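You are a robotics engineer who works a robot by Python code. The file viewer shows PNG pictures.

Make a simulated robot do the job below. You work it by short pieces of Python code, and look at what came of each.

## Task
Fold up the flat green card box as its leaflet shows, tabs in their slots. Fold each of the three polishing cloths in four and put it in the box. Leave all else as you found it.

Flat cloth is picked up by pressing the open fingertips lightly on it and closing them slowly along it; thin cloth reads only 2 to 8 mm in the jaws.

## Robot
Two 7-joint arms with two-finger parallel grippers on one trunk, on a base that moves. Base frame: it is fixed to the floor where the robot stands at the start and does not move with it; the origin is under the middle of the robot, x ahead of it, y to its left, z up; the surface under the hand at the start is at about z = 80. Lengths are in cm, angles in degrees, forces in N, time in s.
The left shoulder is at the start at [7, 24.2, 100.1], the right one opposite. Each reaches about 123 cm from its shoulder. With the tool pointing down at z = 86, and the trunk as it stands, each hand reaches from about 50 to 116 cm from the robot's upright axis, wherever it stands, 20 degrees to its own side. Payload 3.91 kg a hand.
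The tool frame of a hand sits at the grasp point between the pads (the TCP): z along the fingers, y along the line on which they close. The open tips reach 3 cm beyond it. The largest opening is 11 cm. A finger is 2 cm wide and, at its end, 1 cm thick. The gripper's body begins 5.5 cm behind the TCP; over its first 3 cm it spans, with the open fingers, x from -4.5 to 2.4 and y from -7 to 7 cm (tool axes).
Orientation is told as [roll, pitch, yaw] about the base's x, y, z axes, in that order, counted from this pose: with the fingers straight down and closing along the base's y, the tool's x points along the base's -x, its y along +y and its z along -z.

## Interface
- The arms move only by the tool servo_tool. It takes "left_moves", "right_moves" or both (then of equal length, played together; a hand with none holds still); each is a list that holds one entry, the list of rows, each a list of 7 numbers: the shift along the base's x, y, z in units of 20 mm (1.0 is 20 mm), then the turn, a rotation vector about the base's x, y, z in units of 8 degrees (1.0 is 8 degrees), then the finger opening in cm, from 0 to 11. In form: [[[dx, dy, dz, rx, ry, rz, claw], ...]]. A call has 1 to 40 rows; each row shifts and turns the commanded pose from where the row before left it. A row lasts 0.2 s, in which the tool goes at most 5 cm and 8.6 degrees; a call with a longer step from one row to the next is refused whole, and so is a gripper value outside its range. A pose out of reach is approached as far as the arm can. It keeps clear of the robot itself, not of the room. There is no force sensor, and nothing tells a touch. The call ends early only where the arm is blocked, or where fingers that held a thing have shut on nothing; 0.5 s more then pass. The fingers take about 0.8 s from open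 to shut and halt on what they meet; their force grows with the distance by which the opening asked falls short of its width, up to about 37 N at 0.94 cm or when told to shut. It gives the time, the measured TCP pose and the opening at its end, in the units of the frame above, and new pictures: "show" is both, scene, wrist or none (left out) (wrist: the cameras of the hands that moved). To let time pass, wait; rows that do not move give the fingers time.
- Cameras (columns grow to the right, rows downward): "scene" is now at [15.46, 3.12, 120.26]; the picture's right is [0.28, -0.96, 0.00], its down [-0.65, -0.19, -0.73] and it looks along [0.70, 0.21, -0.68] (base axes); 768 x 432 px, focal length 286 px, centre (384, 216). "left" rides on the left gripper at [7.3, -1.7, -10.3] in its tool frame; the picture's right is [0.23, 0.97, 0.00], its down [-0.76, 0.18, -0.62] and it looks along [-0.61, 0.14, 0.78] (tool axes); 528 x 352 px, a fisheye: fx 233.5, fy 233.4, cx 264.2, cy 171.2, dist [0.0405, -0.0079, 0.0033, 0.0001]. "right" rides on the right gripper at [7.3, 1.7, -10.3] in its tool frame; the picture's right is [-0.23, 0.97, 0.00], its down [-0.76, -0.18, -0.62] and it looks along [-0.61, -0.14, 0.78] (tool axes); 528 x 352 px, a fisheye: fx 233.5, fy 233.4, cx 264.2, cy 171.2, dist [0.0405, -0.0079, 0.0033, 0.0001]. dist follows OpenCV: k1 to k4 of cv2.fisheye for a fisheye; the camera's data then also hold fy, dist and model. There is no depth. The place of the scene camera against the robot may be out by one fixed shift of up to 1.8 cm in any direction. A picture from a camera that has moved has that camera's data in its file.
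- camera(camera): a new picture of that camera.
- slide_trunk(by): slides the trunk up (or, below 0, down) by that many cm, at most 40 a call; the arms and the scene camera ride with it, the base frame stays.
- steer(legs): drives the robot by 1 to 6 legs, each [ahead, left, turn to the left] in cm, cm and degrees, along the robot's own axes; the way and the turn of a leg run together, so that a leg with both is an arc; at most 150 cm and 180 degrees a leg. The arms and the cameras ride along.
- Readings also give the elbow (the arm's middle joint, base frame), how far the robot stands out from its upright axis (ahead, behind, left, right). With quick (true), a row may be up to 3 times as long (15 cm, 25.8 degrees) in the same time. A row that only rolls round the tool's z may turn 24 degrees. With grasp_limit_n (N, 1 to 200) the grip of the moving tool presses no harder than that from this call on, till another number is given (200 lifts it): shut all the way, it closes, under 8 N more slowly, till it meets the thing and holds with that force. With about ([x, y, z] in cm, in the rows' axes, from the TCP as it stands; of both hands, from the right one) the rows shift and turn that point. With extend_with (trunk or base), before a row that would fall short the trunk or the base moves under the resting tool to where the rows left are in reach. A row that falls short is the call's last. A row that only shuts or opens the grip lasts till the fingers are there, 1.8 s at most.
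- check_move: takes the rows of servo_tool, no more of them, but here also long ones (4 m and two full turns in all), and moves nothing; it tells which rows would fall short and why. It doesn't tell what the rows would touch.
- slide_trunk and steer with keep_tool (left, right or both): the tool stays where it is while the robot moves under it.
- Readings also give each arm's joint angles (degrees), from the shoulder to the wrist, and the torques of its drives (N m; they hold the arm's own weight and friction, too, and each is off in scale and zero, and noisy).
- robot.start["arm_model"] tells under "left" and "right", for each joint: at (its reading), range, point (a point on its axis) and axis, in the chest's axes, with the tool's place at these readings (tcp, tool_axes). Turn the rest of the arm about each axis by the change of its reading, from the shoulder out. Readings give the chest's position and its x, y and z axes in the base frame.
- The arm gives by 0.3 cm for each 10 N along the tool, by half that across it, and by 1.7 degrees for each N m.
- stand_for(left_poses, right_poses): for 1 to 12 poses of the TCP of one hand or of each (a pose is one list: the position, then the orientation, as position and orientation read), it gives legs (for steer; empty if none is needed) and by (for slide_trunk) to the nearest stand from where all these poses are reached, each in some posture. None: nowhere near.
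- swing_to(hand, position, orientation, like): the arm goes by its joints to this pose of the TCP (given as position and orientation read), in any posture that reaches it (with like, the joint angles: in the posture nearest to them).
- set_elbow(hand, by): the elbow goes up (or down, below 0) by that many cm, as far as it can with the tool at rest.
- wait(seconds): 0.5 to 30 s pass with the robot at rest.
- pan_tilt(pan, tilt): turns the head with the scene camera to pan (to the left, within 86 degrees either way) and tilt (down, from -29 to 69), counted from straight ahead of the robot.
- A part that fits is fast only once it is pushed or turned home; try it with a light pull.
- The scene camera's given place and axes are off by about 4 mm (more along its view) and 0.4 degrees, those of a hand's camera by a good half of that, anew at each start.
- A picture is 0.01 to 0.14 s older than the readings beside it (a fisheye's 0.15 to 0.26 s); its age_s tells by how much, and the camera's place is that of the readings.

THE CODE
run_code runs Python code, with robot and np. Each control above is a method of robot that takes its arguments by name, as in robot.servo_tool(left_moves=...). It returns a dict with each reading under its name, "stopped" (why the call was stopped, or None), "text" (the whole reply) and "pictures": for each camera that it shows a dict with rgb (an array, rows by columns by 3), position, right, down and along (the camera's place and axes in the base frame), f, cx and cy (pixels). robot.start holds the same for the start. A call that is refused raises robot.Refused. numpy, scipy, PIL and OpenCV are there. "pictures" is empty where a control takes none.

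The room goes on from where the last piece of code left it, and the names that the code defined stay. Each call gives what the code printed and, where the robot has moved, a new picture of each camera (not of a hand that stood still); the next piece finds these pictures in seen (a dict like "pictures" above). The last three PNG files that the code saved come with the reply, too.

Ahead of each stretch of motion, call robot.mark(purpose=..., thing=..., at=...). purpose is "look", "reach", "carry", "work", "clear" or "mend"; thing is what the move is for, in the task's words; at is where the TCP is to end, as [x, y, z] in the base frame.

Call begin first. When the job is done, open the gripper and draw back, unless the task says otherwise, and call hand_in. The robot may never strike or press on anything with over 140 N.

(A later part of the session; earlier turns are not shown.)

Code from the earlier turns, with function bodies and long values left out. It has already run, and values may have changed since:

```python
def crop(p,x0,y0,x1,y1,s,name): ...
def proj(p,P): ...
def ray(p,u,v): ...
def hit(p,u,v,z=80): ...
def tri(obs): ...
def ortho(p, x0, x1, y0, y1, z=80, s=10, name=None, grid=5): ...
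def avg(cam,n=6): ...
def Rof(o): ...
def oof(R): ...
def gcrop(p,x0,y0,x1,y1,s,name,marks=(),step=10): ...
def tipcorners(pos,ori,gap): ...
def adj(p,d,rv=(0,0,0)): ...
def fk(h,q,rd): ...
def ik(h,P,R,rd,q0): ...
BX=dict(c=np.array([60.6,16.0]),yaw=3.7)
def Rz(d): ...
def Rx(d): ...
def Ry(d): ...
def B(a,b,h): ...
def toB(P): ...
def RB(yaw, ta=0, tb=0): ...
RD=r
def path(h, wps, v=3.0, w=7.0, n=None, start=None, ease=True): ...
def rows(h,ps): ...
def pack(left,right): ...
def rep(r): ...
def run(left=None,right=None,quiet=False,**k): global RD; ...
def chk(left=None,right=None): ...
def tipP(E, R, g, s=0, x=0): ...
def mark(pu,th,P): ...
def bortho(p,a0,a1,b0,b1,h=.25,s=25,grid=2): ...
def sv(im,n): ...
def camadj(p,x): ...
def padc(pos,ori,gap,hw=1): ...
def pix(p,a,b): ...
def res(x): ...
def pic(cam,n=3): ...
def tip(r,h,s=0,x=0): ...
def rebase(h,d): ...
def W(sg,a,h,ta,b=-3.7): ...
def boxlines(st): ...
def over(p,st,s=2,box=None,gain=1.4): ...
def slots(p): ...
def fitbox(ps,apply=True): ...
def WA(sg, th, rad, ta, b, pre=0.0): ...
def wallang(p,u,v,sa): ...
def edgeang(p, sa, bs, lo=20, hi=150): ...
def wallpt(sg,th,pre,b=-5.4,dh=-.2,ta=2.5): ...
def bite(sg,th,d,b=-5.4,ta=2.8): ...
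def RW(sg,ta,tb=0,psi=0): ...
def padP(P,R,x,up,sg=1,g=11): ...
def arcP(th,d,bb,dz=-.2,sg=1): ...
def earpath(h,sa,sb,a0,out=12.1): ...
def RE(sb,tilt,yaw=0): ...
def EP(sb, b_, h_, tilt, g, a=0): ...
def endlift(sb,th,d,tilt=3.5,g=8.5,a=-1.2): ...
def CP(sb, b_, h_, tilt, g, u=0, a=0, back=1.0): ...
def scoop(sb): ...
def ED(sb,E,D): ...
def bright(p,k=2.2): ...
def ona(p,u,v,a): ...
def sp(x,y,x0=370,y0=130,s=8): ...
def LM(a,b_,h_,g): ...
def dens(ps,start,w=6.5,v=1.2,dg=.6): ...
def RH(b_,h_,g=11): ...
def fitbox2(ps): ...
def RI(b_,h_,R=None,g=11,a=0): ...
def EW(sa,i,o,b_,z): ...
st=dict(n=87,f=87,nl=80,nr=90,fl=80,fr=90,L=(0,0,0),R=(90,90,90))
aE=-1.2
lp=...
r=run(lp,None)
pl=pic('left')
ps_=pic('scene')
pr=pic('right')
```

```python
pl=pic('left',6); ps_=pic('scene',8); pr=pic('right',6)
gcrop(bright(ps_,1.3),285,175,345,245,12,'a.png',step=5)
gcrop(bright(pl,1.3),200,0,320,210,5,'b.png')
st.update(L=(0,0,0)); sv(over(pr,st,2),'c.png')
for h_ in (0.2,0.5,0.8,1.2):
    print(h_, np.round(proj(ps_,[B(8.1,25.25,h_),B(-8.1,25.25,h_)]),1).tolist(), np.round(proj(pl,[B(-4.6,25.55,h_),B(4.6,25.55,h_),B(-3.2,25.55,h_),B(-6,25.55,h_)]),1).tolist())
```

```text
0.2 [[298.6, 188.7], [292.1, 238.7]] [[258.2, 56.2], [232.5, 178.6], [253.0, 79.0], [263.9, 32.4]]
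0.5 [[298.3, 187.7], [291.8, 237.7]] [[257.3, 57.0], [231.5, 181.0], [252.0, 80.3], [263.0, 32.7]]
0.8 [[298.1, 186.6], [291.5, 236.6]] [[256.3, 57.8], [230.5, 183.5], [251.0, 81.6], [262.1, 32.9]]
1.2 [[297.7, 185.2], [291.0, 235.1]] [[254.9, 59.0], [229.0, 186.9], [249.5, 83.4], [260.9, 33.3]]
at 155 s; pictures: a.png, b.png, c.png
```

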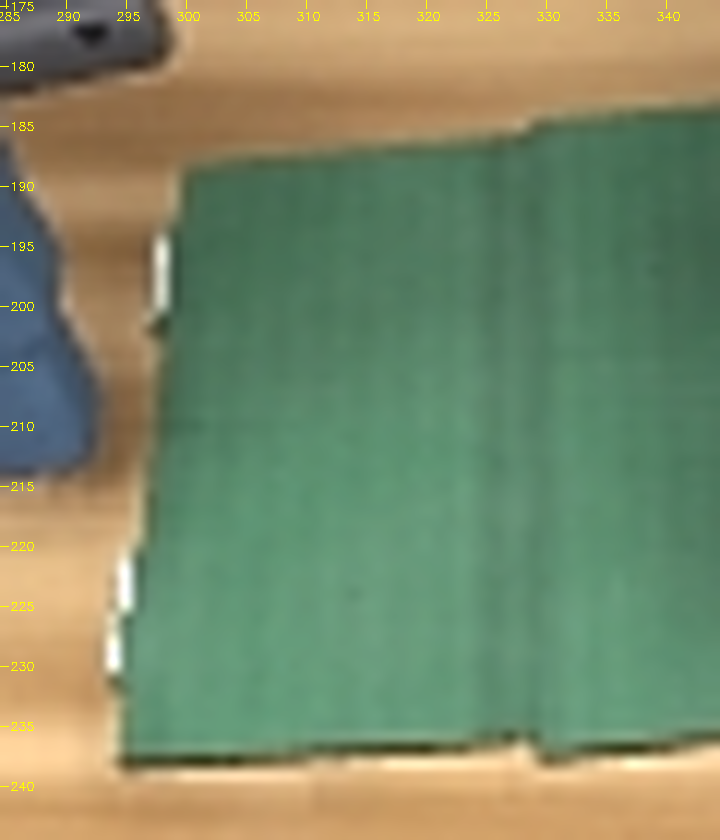

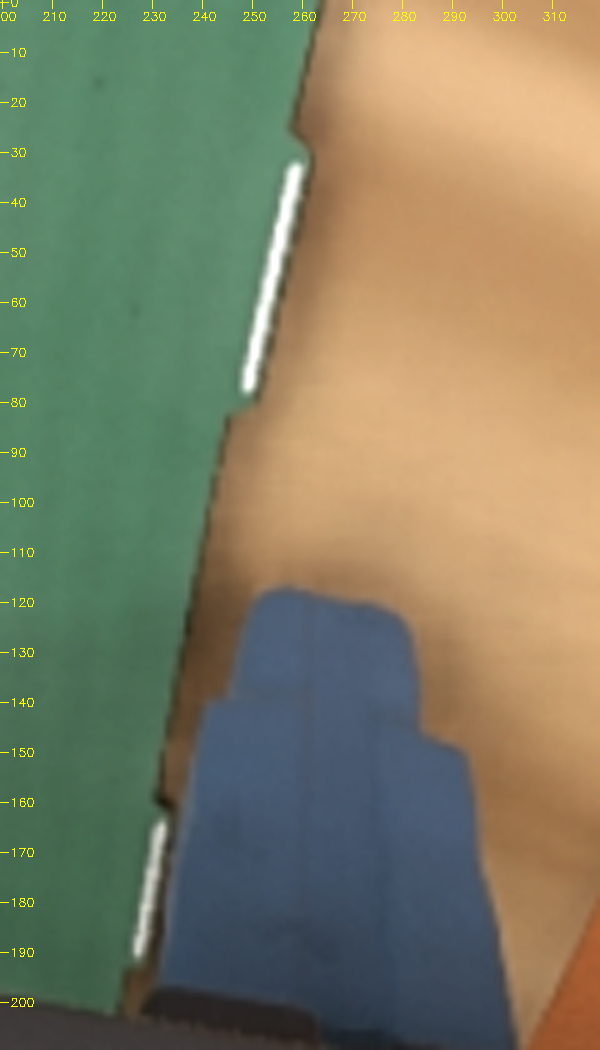

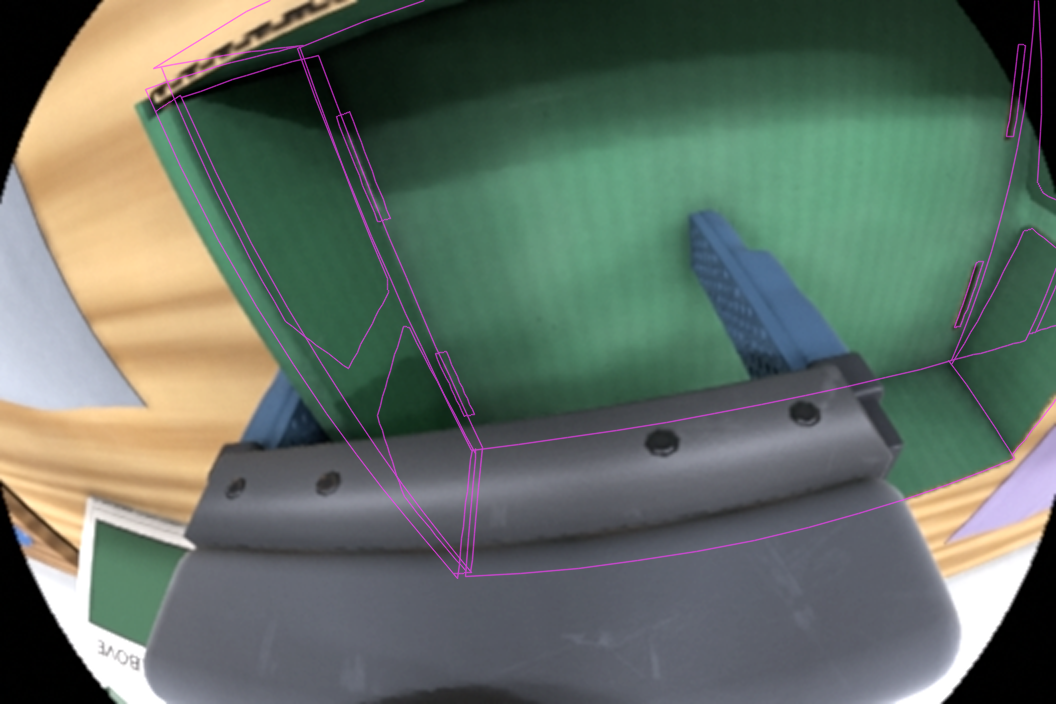

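```python
BX['c']=B(0,-.22,0)[:2]
lp=[EP(1,27.0,1.1,8,2.2,-.3),EP(1,26.8,1.4,6.5,4.6,-.6),EP(1,26.5,1.5,5,7,-.9),EP(1,26.2,1.35,3.5,8.5,-1.2)]
lp+=[EP(1,b_,h_,3.5,8.5,aE) for b_,h_ in((25.95,.9),(25.85,.2),(25.75,-.24),(25.4,-.24),(25.08,-.22),(24.9,-.2))]
lp+=[endlift(1,th,.46) for th in(1,2.5,5,8,11,11.5)]+[endlift(1,11.5,.25),endlift(1,11.3,0),endlift(1,11.3,-.35)]
mark('mend','left end flap of the green card box: lift its edge again',lp[-1][0])
r=run(lp,None); print(tip(r,'left',1),tip(r,'left',-1))
pl=pic('left'); ps_=pic('scene',8); pr=pic('right'); st.update(L=(0,5,5)); sv(over(pl,st,2),'a.png'); sv(over(ps_,st,6,(250,140,430,260)),'b.png')
gcrop(bright(ps_,1.3),285,175,345,245,12,'c.png',step=5)
for h_ in (0.2,0.5,0.8,1.2): print(h_, np.round(proj(ps_,[B(8.1,25.3,h_),B(-8.1,25.3,h_)]),1).tolist())
try: fitbox([ps_,pl,pr],False)
except Exception as e: print(e)
```

```text
left at [57.7  30.9  84.52] box [-1.2  21.5   4.47] ori [-3.5, 0.0, 7.9] gap 8.47 err [ 0.01 -0.07  0.1 ] [ 0.   0.  -0.3] 
   tq [37.78, -7.52, 16.46, -1.12, -0.44, -0.07, -0.43] q [107.4, 48.9, -104.8, 125.2, 98.6, -78.7, 82.1]
right at [63.03  2.38 83.4 ] box [-0.   -7.49  3.35] ori [-0.7, -0.2, 8.3] gap 10.9 err [-0.08  0.05  0.93] [2.1 0.1 0.1] 
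   tq [26.24, -7.73, 12.04, -0.07, -0.62, 0.47, 0.21] q [106.8, 43.8, -106.2, 117.7, 97.8, -81.0, 63.3]
t 158.7 stopped None
[-1.18005503 25.54603062  1.21705504] [-1.2272101  17.09196039  1.73413617]
0.2 [[299.0, 188.6], [292.6, 238.6]]
0.5 [[298.7, 187.6], [292.3, 237.6]]
0.8 [[298.4, 186.5], [292.0, 236.5]]
1.2 [[298.1, 185.1], [291.5, 235.1]]
slots [(np.float64(4.57), np.float64(11.49), np.float64(3.45))]
slots []
slots []
shift [-0.02 -0.12 -0.01] res [0. 0.]
at 159 s; pictures: scene, left, a.png, b.png, c.png
```

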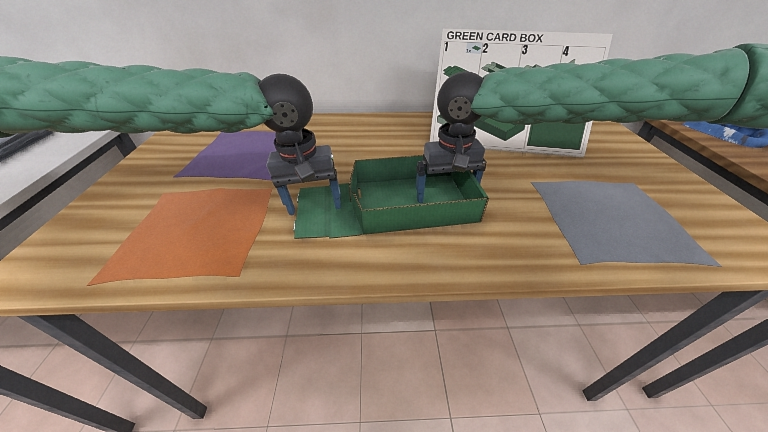

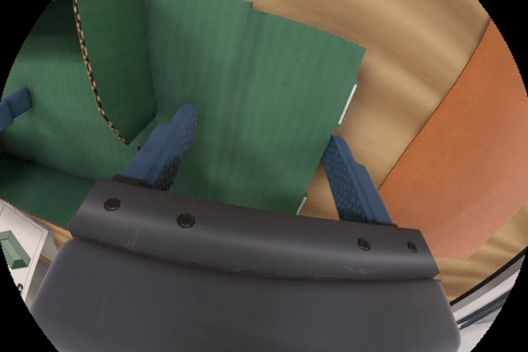

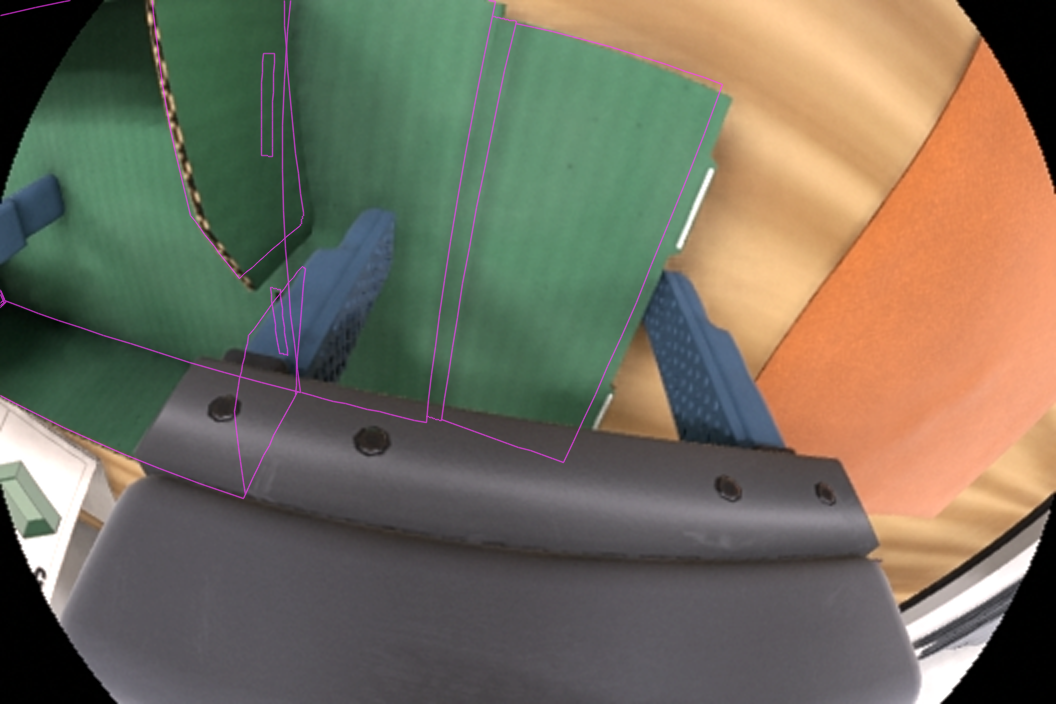

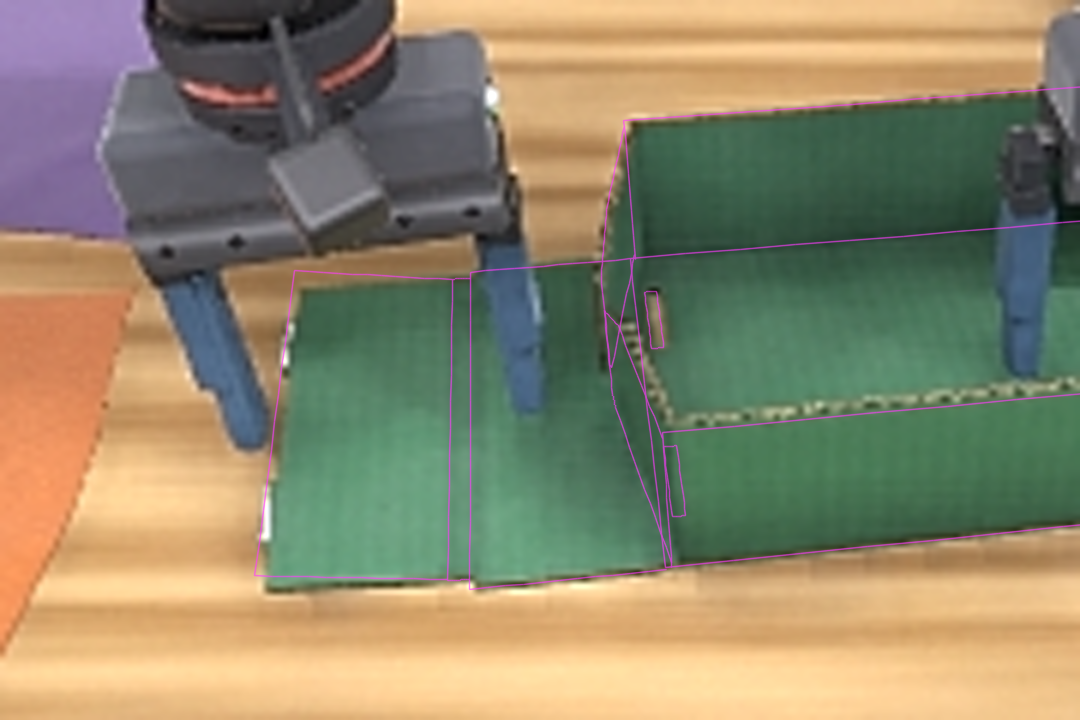

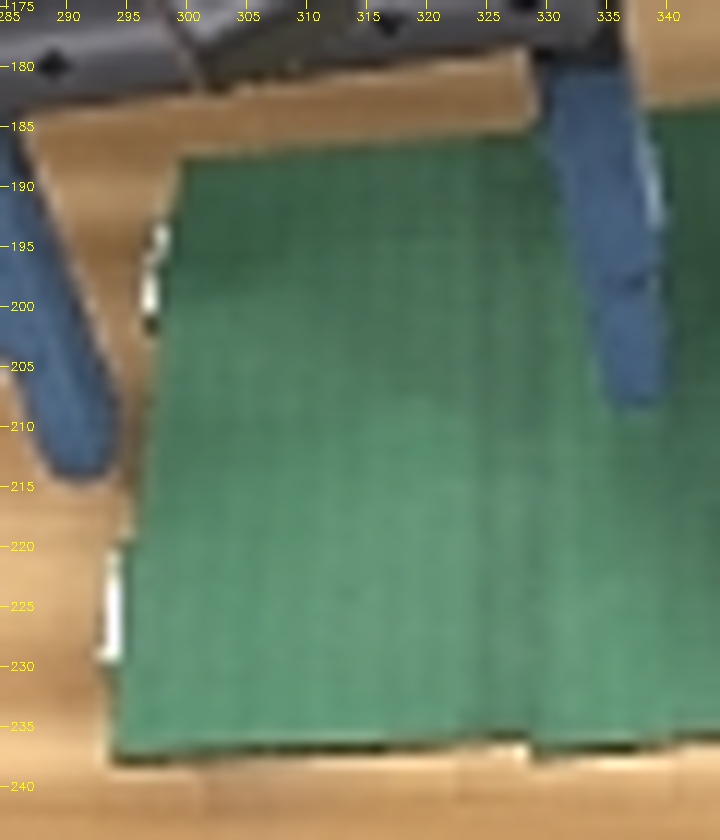

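```python
pl=pic('left',6)
sv(np.hstack([bortho(pl,-10,10,16,29,h=.25,s=40,grid=1),bortho(pl,-10,10,16,29,h=.55,s=40,grid=1)]),'a.png')
print(tip(RD,'left',1))
```

```text
[-1.18005503 25.54603062  1.21705504]
at 159 s; pictures: a.png
```

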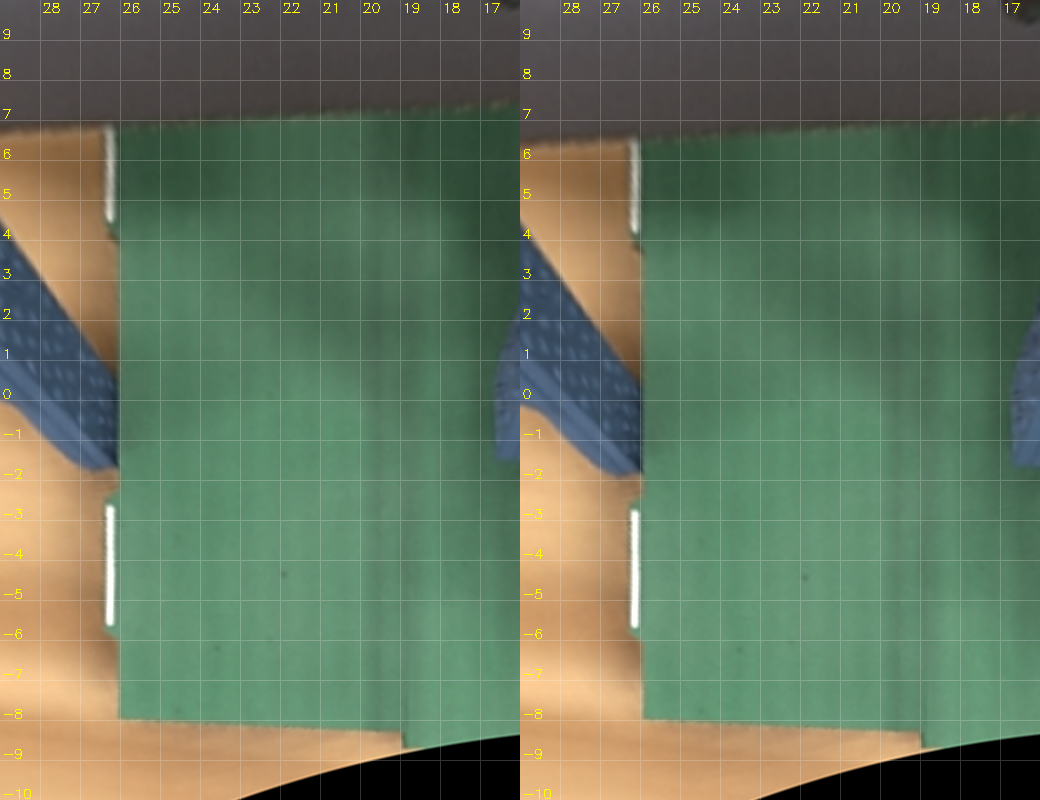

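```python
q=robot.camera(camera='left'); print({k:v for k,v in q['pictures']['left'].items() if k!='rgb'}); print(q.get('t'))
r=robot.wait(seconds=0.5); RD=r; rep(r)
pl=pic('left',6); ps_=pic('scene',8)
print({k:v for k,v in pl.items() if k!='rgb'})
sv(np.hstack([bortho(pl,-10,10,16,29,h=.25,s=40,grid=1),bortho(pl,-10,10,16,29,h=.55,s=40,grid=1)]),'a.png')
gcrop(bright(ps_,1.3),285,175,345,245,12,'c.png',step=5)
```

```text
{'position': array([50.54, 28.78, 94.82]), 'right': array([-0.3583,  0.9318, -0.0577]), 'down': array([0.7246, 0.3165, 0.6121]), 'along': array([ 0.5886,  0.1776, -0.7886]), 'f': 233.5, 'cx': 264.2, 'cy': 171.2, 'fy': 233.4, 'dist': array([ 0.0405, -0.0079,  0.0033,  0.0001]), 'model': 'fisheye', 'age_s': 0.239}
None
left at [57.69 30.92 84.51] box [-1.21 21.52  4.46] ori [-3.6, 0.0, 7.9] gap 8.47 err [-0.   -0.05  0.09] [-0.1 -0.  -0.3] 
   tq [37.69, -7.43, 17.26, -0.74, -0.34, -0.15, -0.32] q [107.4, 48.9, -104.8, 125.2, 98.5, -78.6, 82.1]
right at [63.03  2.38 83.4 ] box [-0.   -7.49  3.35] ori [-0.7, -0.2, 8.3] gap 10.9 err [-0.08  0.05  0.93] [2.1 0.1 0.1] 
   tq [26.12, -8.16, 11.38, -1.06, -0.72, 0.53, -0.01] q [106.8, 43.9, -106.2, 117.7, 97.8, -81.0, 63.3]
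t 159.2 stopped None
{'position': array([50.78737384, 28.95958773, 94.62422764]), 'right': array([-0.36260816,  0.93009444, -0.05868404]), 'down': array([0.72237564, 0.32025874, 0.61279568]), 'along': array([ 0.5887889 ,  0.17988102, -0.78796062]), 'f': 233.5, 'cx': 264.2, 'cy': 171.2, 'fy': 233.4, 'dist': array([ 0.0405, -0.0079,  0.0033,  0.0001]), 'model': 'fisheye', 'age_s': 0.217}
at 159 s; pictures: scene, a.png, c.png
```

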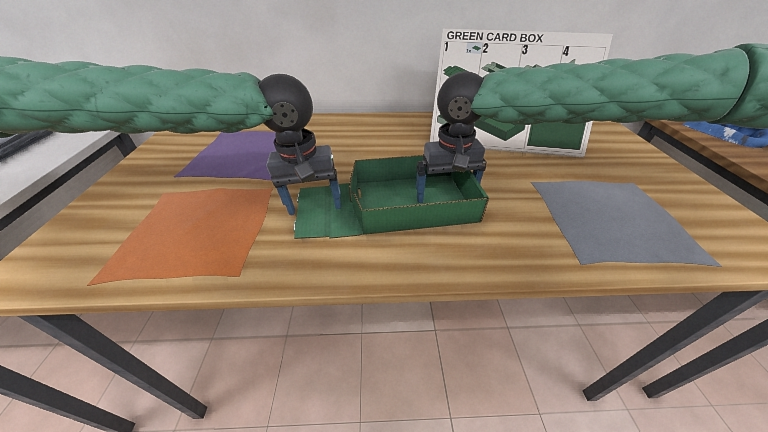

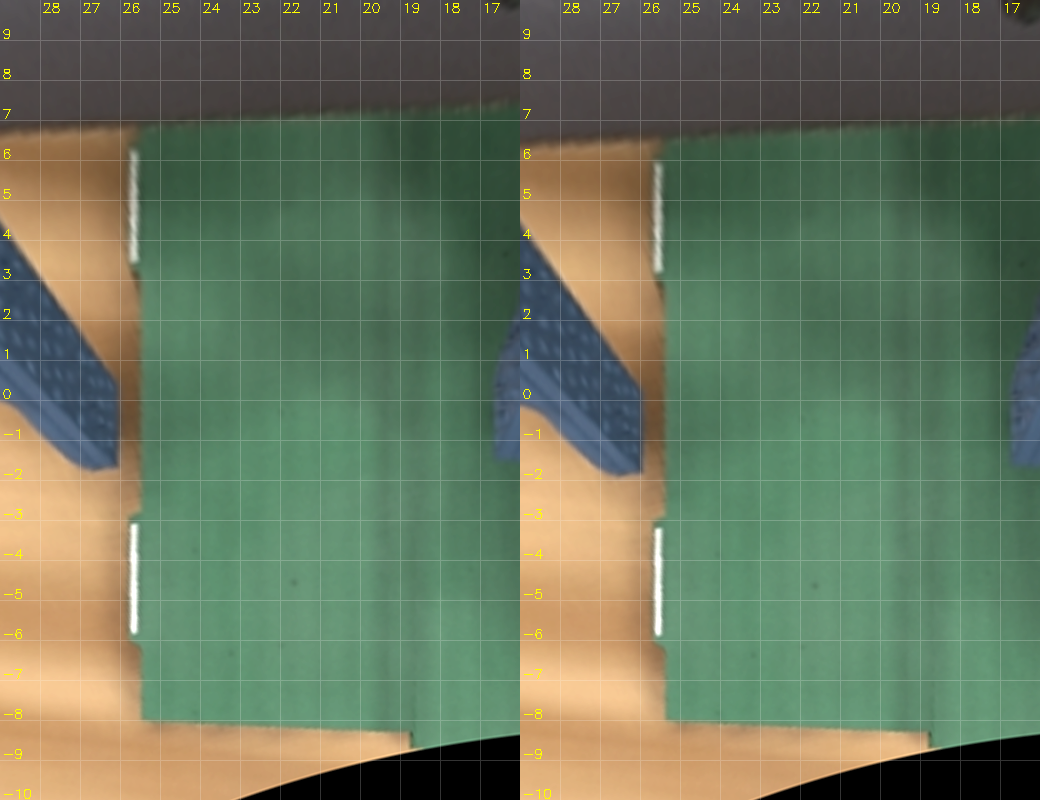

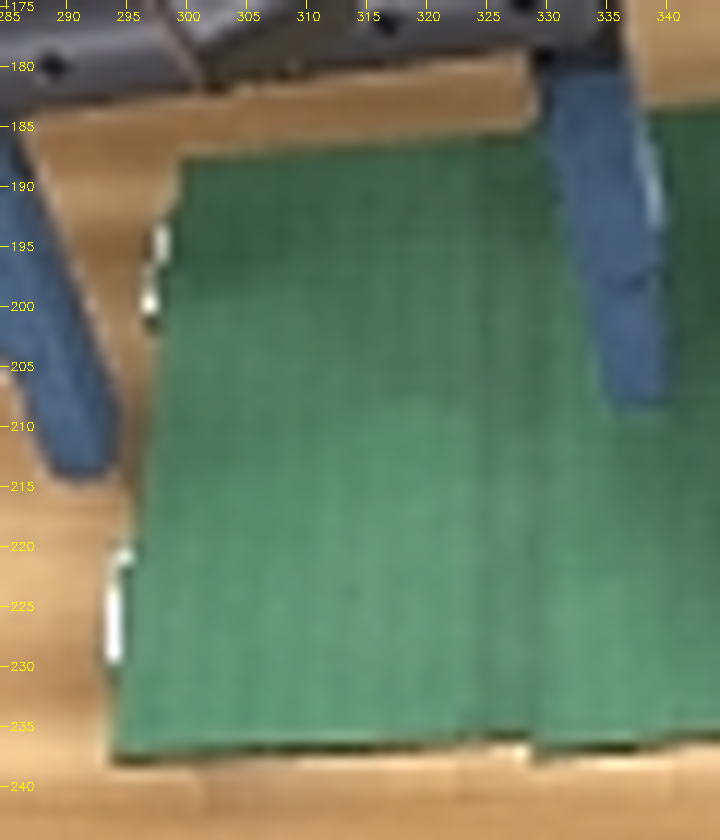

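```python
def EL(th,tl,d,dz=.42,g=8.5):
    t=np.radians(th); return EP(1,19.1+6.3*np.cos(t)-d,.1+6.3*np.sin(t)-dz,tl,g,aE)
lp=[EP(1,b_,h_,3.5,8.5,aE) for b_,h_ in((25.7,.55),(25.6,-.08),(25.25,-.08),(24.95,-.06))]
lp+=[EL(*x) for x in((4.5,3.5,.45),(7,3.5,.45),(11,3.5,.45),(16,3.5,.45),(21,4.5,.45),(26,8,.45),(31,13,.45),(36,18,.45),(41,23,.45),(46,27,.45),(51,29,.45),(55,30,.45),(55,30,.45))]
mark('mend','left end flap of the green card box: lift its edge and crease it',lp[-1][0])
r=run(lp,None); print(tip(r,'left',1),tip(r,'left',-1))
pl=pic('left'); ps_=pic('scene',8); st.update(L=(3,25,25)); sv(over(pl,st,2),'a.png'); sv(over(ps_,st,6,(250,140,430,260)),'b.png')
```

```text
left at [57.87 29.53 89.68] box [-1.23 20.12  9.63] ori [-30.0, -0.1, 8.1] gap 8.5 err [-0.04  0.03  0.07] [ 0.  -0.1 -0.1] 
   tq [34.52, -8.5, 17.51, -0.67, -0.06, 0.84, -0.49] q [103.1, 57.6, -96.5, 126.9, 105.3, -60.2, 74.9]
right at [63.03  2.39 83.41] box [-0.   -7.48  3.36] ori [-0.9, -0.2, 8.3] gap 10.88 err [-0.08  0.06  0.94] [1.9 0.1 0.1] 
   tq [25.14, -9.74, 12.93, 2.21, -0.37, 0.83, 0.12] q [106.7, 43.8, -106.3, 117.7, 97.7, -81.0, 63.3]
t 163.0 stopped None
[-1.21742801 22.30249329  4.90693098] [-1.24020906 14.94130887  9.15692451]
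at 163 s; pictures: scene, left, a.png, b.png
```

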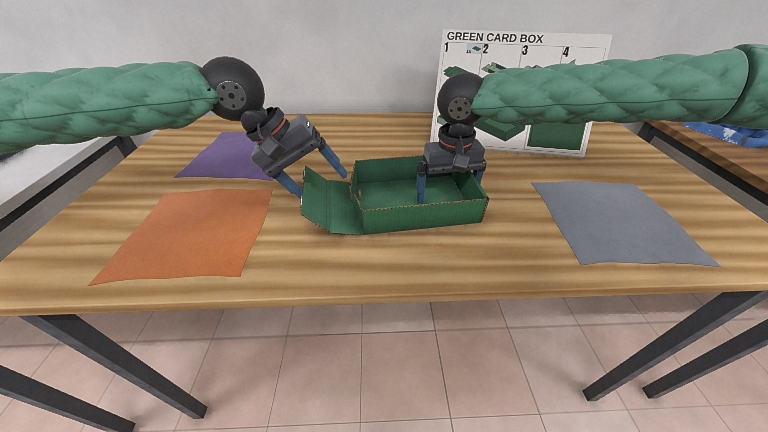

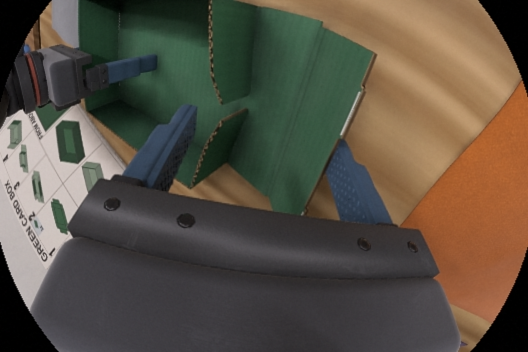

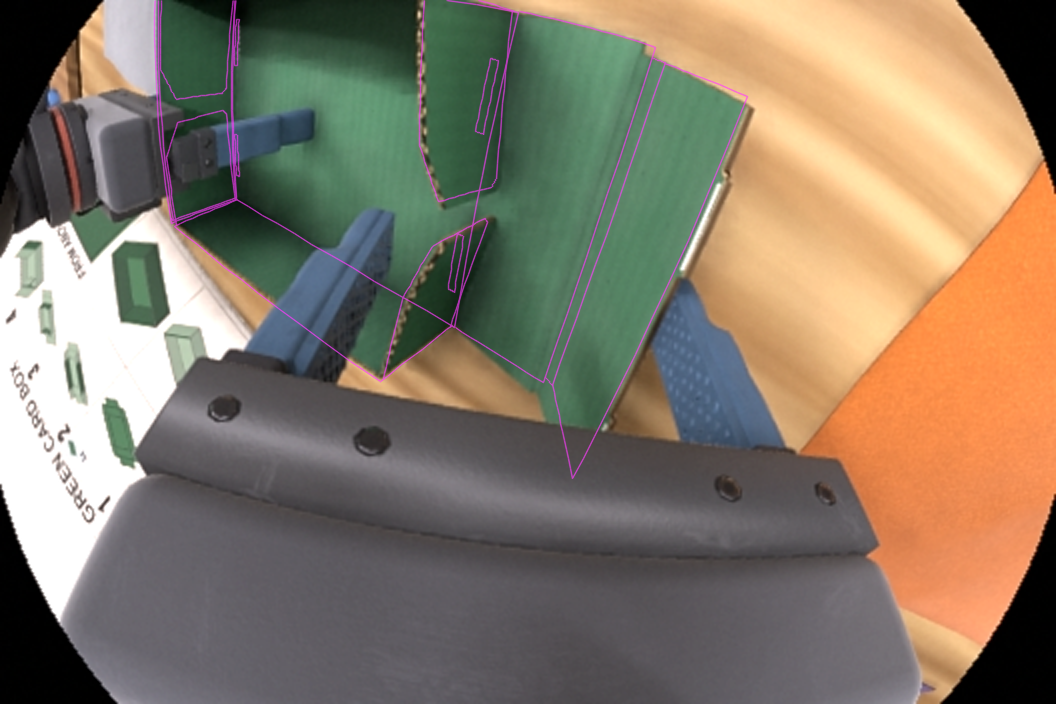

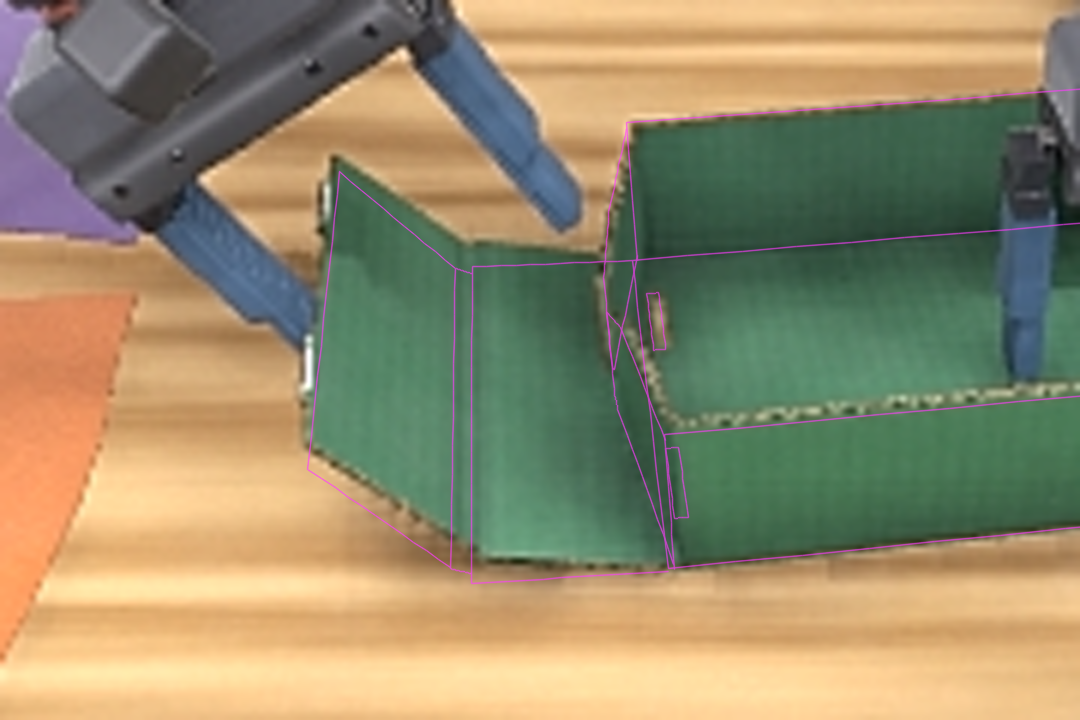

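```python
lp=[EP(1,b_,h_,30,8.5,aE) for b_,h_ in((22.9,4.3),(23.6,3.5),(24.15,2.7),(24.55,2.0),(24.85,1.45),(25.2,1.1),(25.8,1.1),(25.8,1.1))]
mark('work','left end flap of the green card box: let it down to its rest',lp[-1][0])
r=run(lp,None); print(tip(r,'left',1),tip(r,'left',-1))
pl=pic('left'); ps_=pic('scene',8); st.update(L=(6,4,4)); sv(over(pl,st,2),'a.png'); sv(over(ps_,st,6,(250,140,430,260)),'b.png')
gcrop(bright(ps_,1.3),285,170,345,245,12,'c.png',step=5)
for h_ in (0.5,1.2,1.8,2.4): print(h_, np.round(proj(ps_,[B(8.1,25.2,h_),B(-8.1,25.2,h_)]),1).tolist())
```

```text
left at [57.37 33.01 85.92] box [-1.23 23.64  5.87] ori [-30.1, -0.1, 8.1] gap 8.47 err [-0.03  0.01  0.05] [-0.1 -0.1 -0.1] 
   tq [31.87, -6.67, 16.61, 0.14, -0.11, 0.15, -0.39] q [99.8, 61.9, -97.4, 127.9, 103.3, -59.2, 71.0]
right at [63.03  2.39 83.41] box [-0.   -7.48  3.36] ori [-0.9, -0.2, 8.3] gap 10.88 err [-0.08  0.06  0.94] [1.9 0.1 0.1] 
   tq [23.83, -9.19, 13.29, -0.4, -0.3, 1.03, -0.12] q [106.7, 43.8, -106.3, 117.7, 97.7, -81.0, 63.3]
t 164.9 stopped None
[-1.21481673 25.79700448  1.15065495] [-1.23752426 18.46920338  5.39844443]
0.5 [[299.6, 187.8], [293.3, 237.7]]
1.2 [[299.0, 185.4], [292.6, 235.2]]
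1.8 [[298.5, 183.3], [291.9, 233.0]]
2.4 [[297.9, 181.2], [291.2, 230.8]]
at 165 s; pictures: scene, left, a.png, b.png, c.png
```

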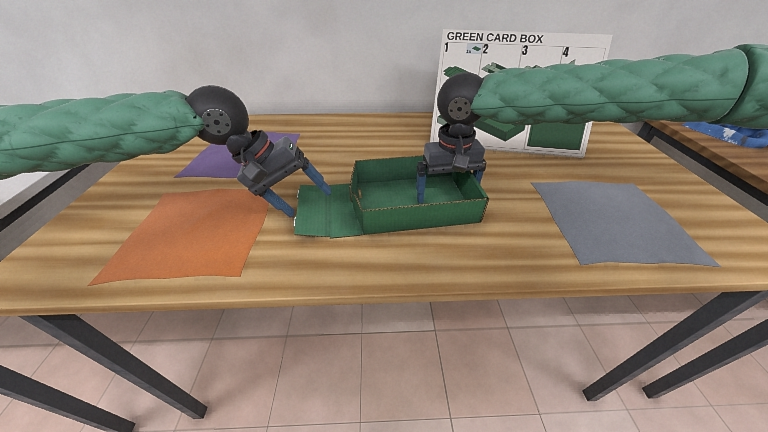

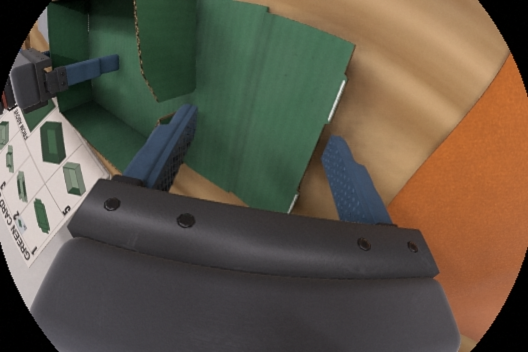

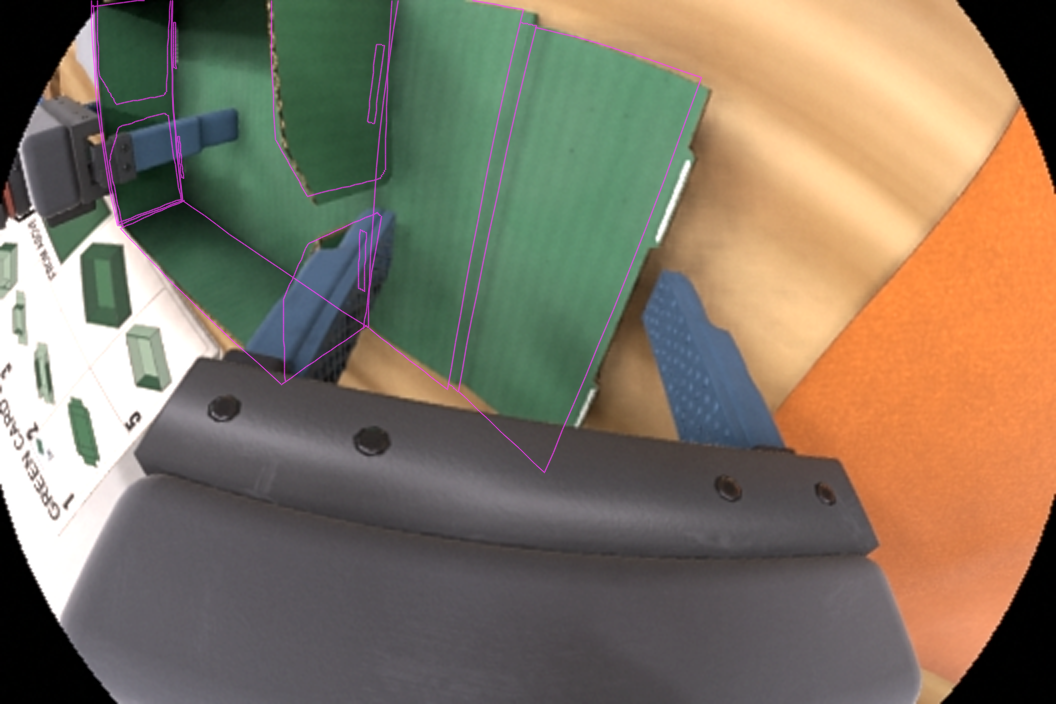

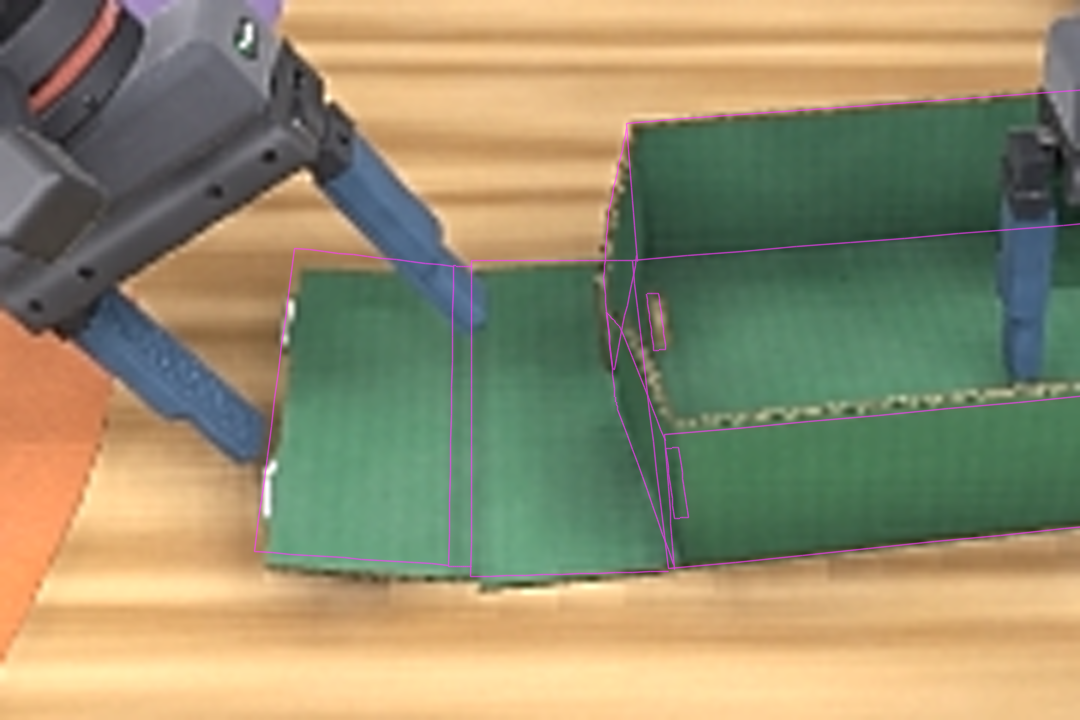

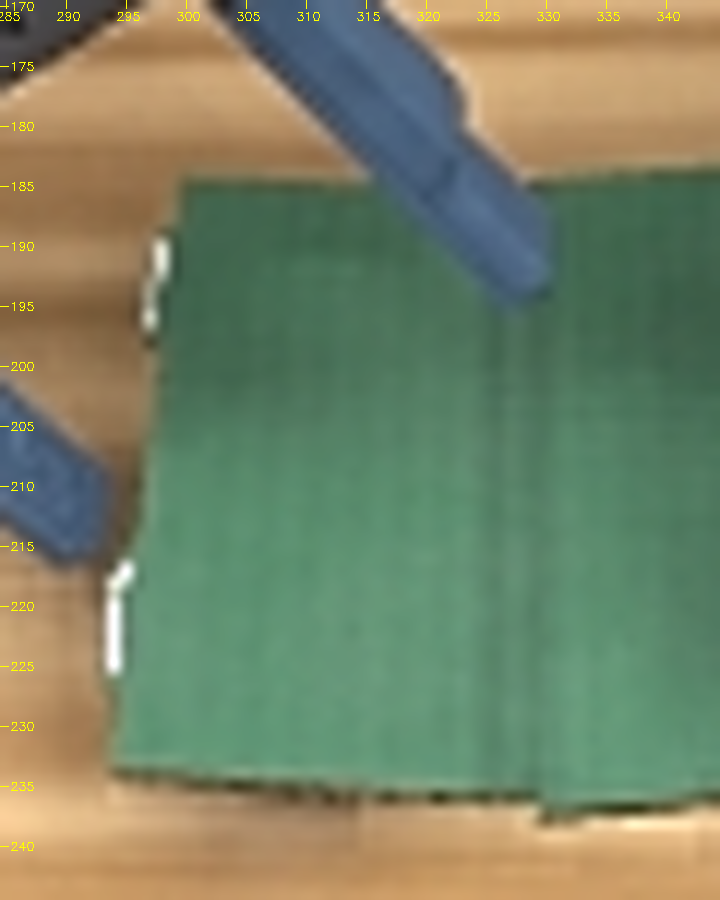

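```python
lp=[EP(1,26.5,1.5,27,6.2,-.9),EP(1,27.1,1.9,23,3.8,-.6),EP(1,27.4,2.1,19,1.5,-.3),EP(1,27.4,2.0,15,0,-.1),CP(1,26.3,1.7,12,0),CP(1,26.0,.9,11,0)]
def SC(th,tl,d):
    t=np.radians(th); return CP(1,19.1+6.3*np.cos(t)-d,.05+6.3*np.sin(t),tl,0,.7)
lp+=[SC(*x) for x in((12.5,11,0),(13,11,.28),(15,13,.35),(19,17,.38),(24,23,.4),(30,30,.45),(35,37,.5))]
lp+=[CP(1,b_,h_,tl,0) for b_,h_,tl in((22.6,3.55,43),(21.8,4.5,48),(20.9,5.7,50))]
chk(lp,None)
mark('work','left end wall of the green card box: scoop it up',lp[-1][0])
r=run(lp,None); print(tip(r,'left',1),tip(r,'left',-1))
pl=pic('left'); ps_=pic('scene',8); st.update(L=(20,17,17)); sv(over(pl,st,2),'a.png'); sv(over(ps_,st,6,(250,140,430,260)),'b.png')
```

```text
every row is in reach
left at [58.56 33.56 86.98] box [ 0.03 24.01  6.93] ori [-50.1, -0.3, 8.2] gap 0.0 err [0.   0.17 0.07] [-0.1 -0.3 -0. ] 
   tq [30.31, -5.31, 17.87, 3.56, 0.2, 0.8, -0.44] q [92.9, 67.4, -93.1, 126.8, 115.1, -43.7, 56.5]
right at [63.02  2.41 83.42] box [-0.01 -7.46  3.37] ori [-0.9, -0.1, 8.3] gap 10.88 err [-0.09  0.08  0.95] [1.9 0.2 0.1] 
   tq [25.96, -10.02, 11.28, 0.57, -0.43, 0.89, -0.03] q [106.8, 43.9, -106.2, 117.6, 97.9, -81.1, 63.2]
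t 168.6 stopped None
[ 0.03813655 21.7103627   5.00567748] [ 0.03813655 21.7103627   5.00567748]
at 169 s; pictures: scene, left, a.png, b.png
```

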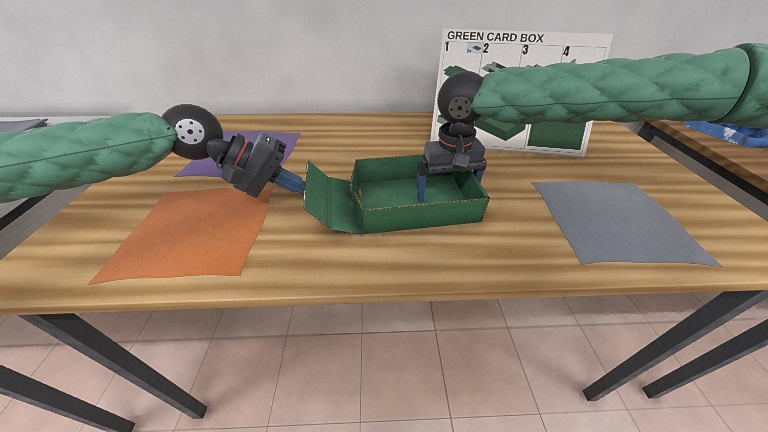

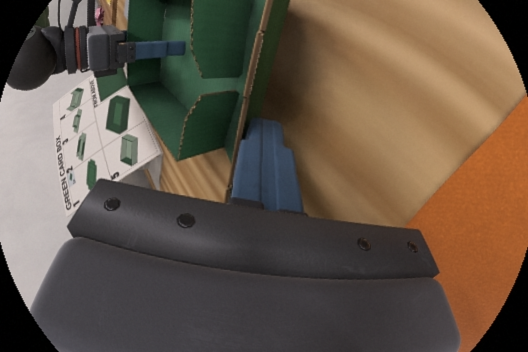

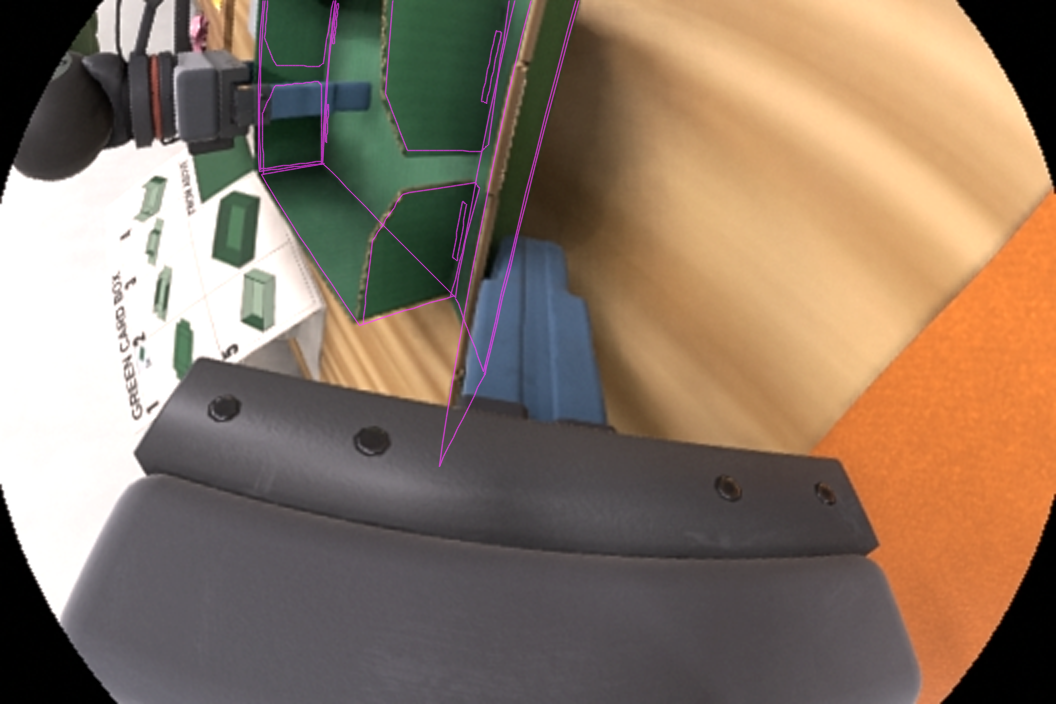

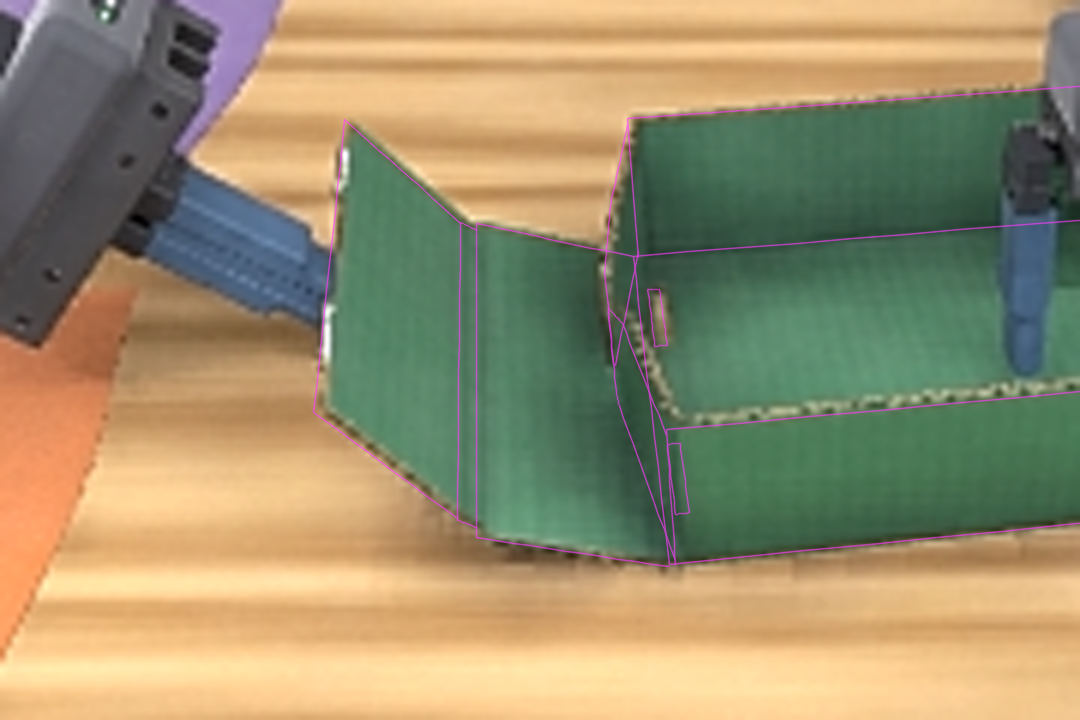

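```python
lp=[CP(1,b_,h_,50,g) for b_,h_,g in((20.3,6.5,1.0),(19.4,7.4,2.3),(18.3,8.2,3.6),(17.1,8.9,4.6),(15.7,9.35,5.1),(14.3,9.6,5.3),(13.2,9.65,5.4),(13.2,9.65,5.4))]
mark('work','left end wall of the green card box: fold it up',lp[-1][0])
r=run(lp,None); print(tip(r,'left',1),tip(r,'left',-1))
pl=pic('left'); ps_=pic('scene',8); pr=pic('right'); st.update(L=(73,17,17),nl=85,fl=85); sv(over(pl,st,2),'a.png'); sv(over(ps_,st,6,(280,130,460,250)),'b.png'); sv(over(pr,st,2),'c.png')
try: fitbox([ps_,pl,pr],False)
except Exception as e: print(e)
```

```text
left at [59.35 27.51 88.9 ] box [-0.05 17.91  8.85] ori [-50.2, -0.1, 8.3] gap 5.4 err [-0.06  0.03  0.11] [-0.2 -0.1  0.1] 
   tq [33.52, -5.75, 16.37, 1.76, -0.22, 0.37, -0.35] q [94.5, 60.8, -93.1, 126.4, 110.6, -41.7, 65.1]
right at [63.03  2.4  83.41] box [-0.   -7.47  3.36] ori [-0.8, -0.1, 8.3] gap 10.88 err [-0.08  0.07  0.94] [2.  0.2 0.1] 
   tq [25.79, -7.79, 11.77, -1.35, -0.3, 0.99, -0.05] q [106.6, 43.8, -106.4, 117.7, 97.6, -80.9, 63.3]
t 170.4 stopped None
[-0.04643823 17.33452241  4.85531147] [-0.04882752 13.87792327  9.00403618]
slots []
slots []
slots [(np.float64(5.02), np.float64(11.79), np.float64(3.2))]
shift [ 0.42  0.19 -0.07] res [-0. -0.]
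at 170 s; pictures: scene, left, a.png, b.png, c.png
```

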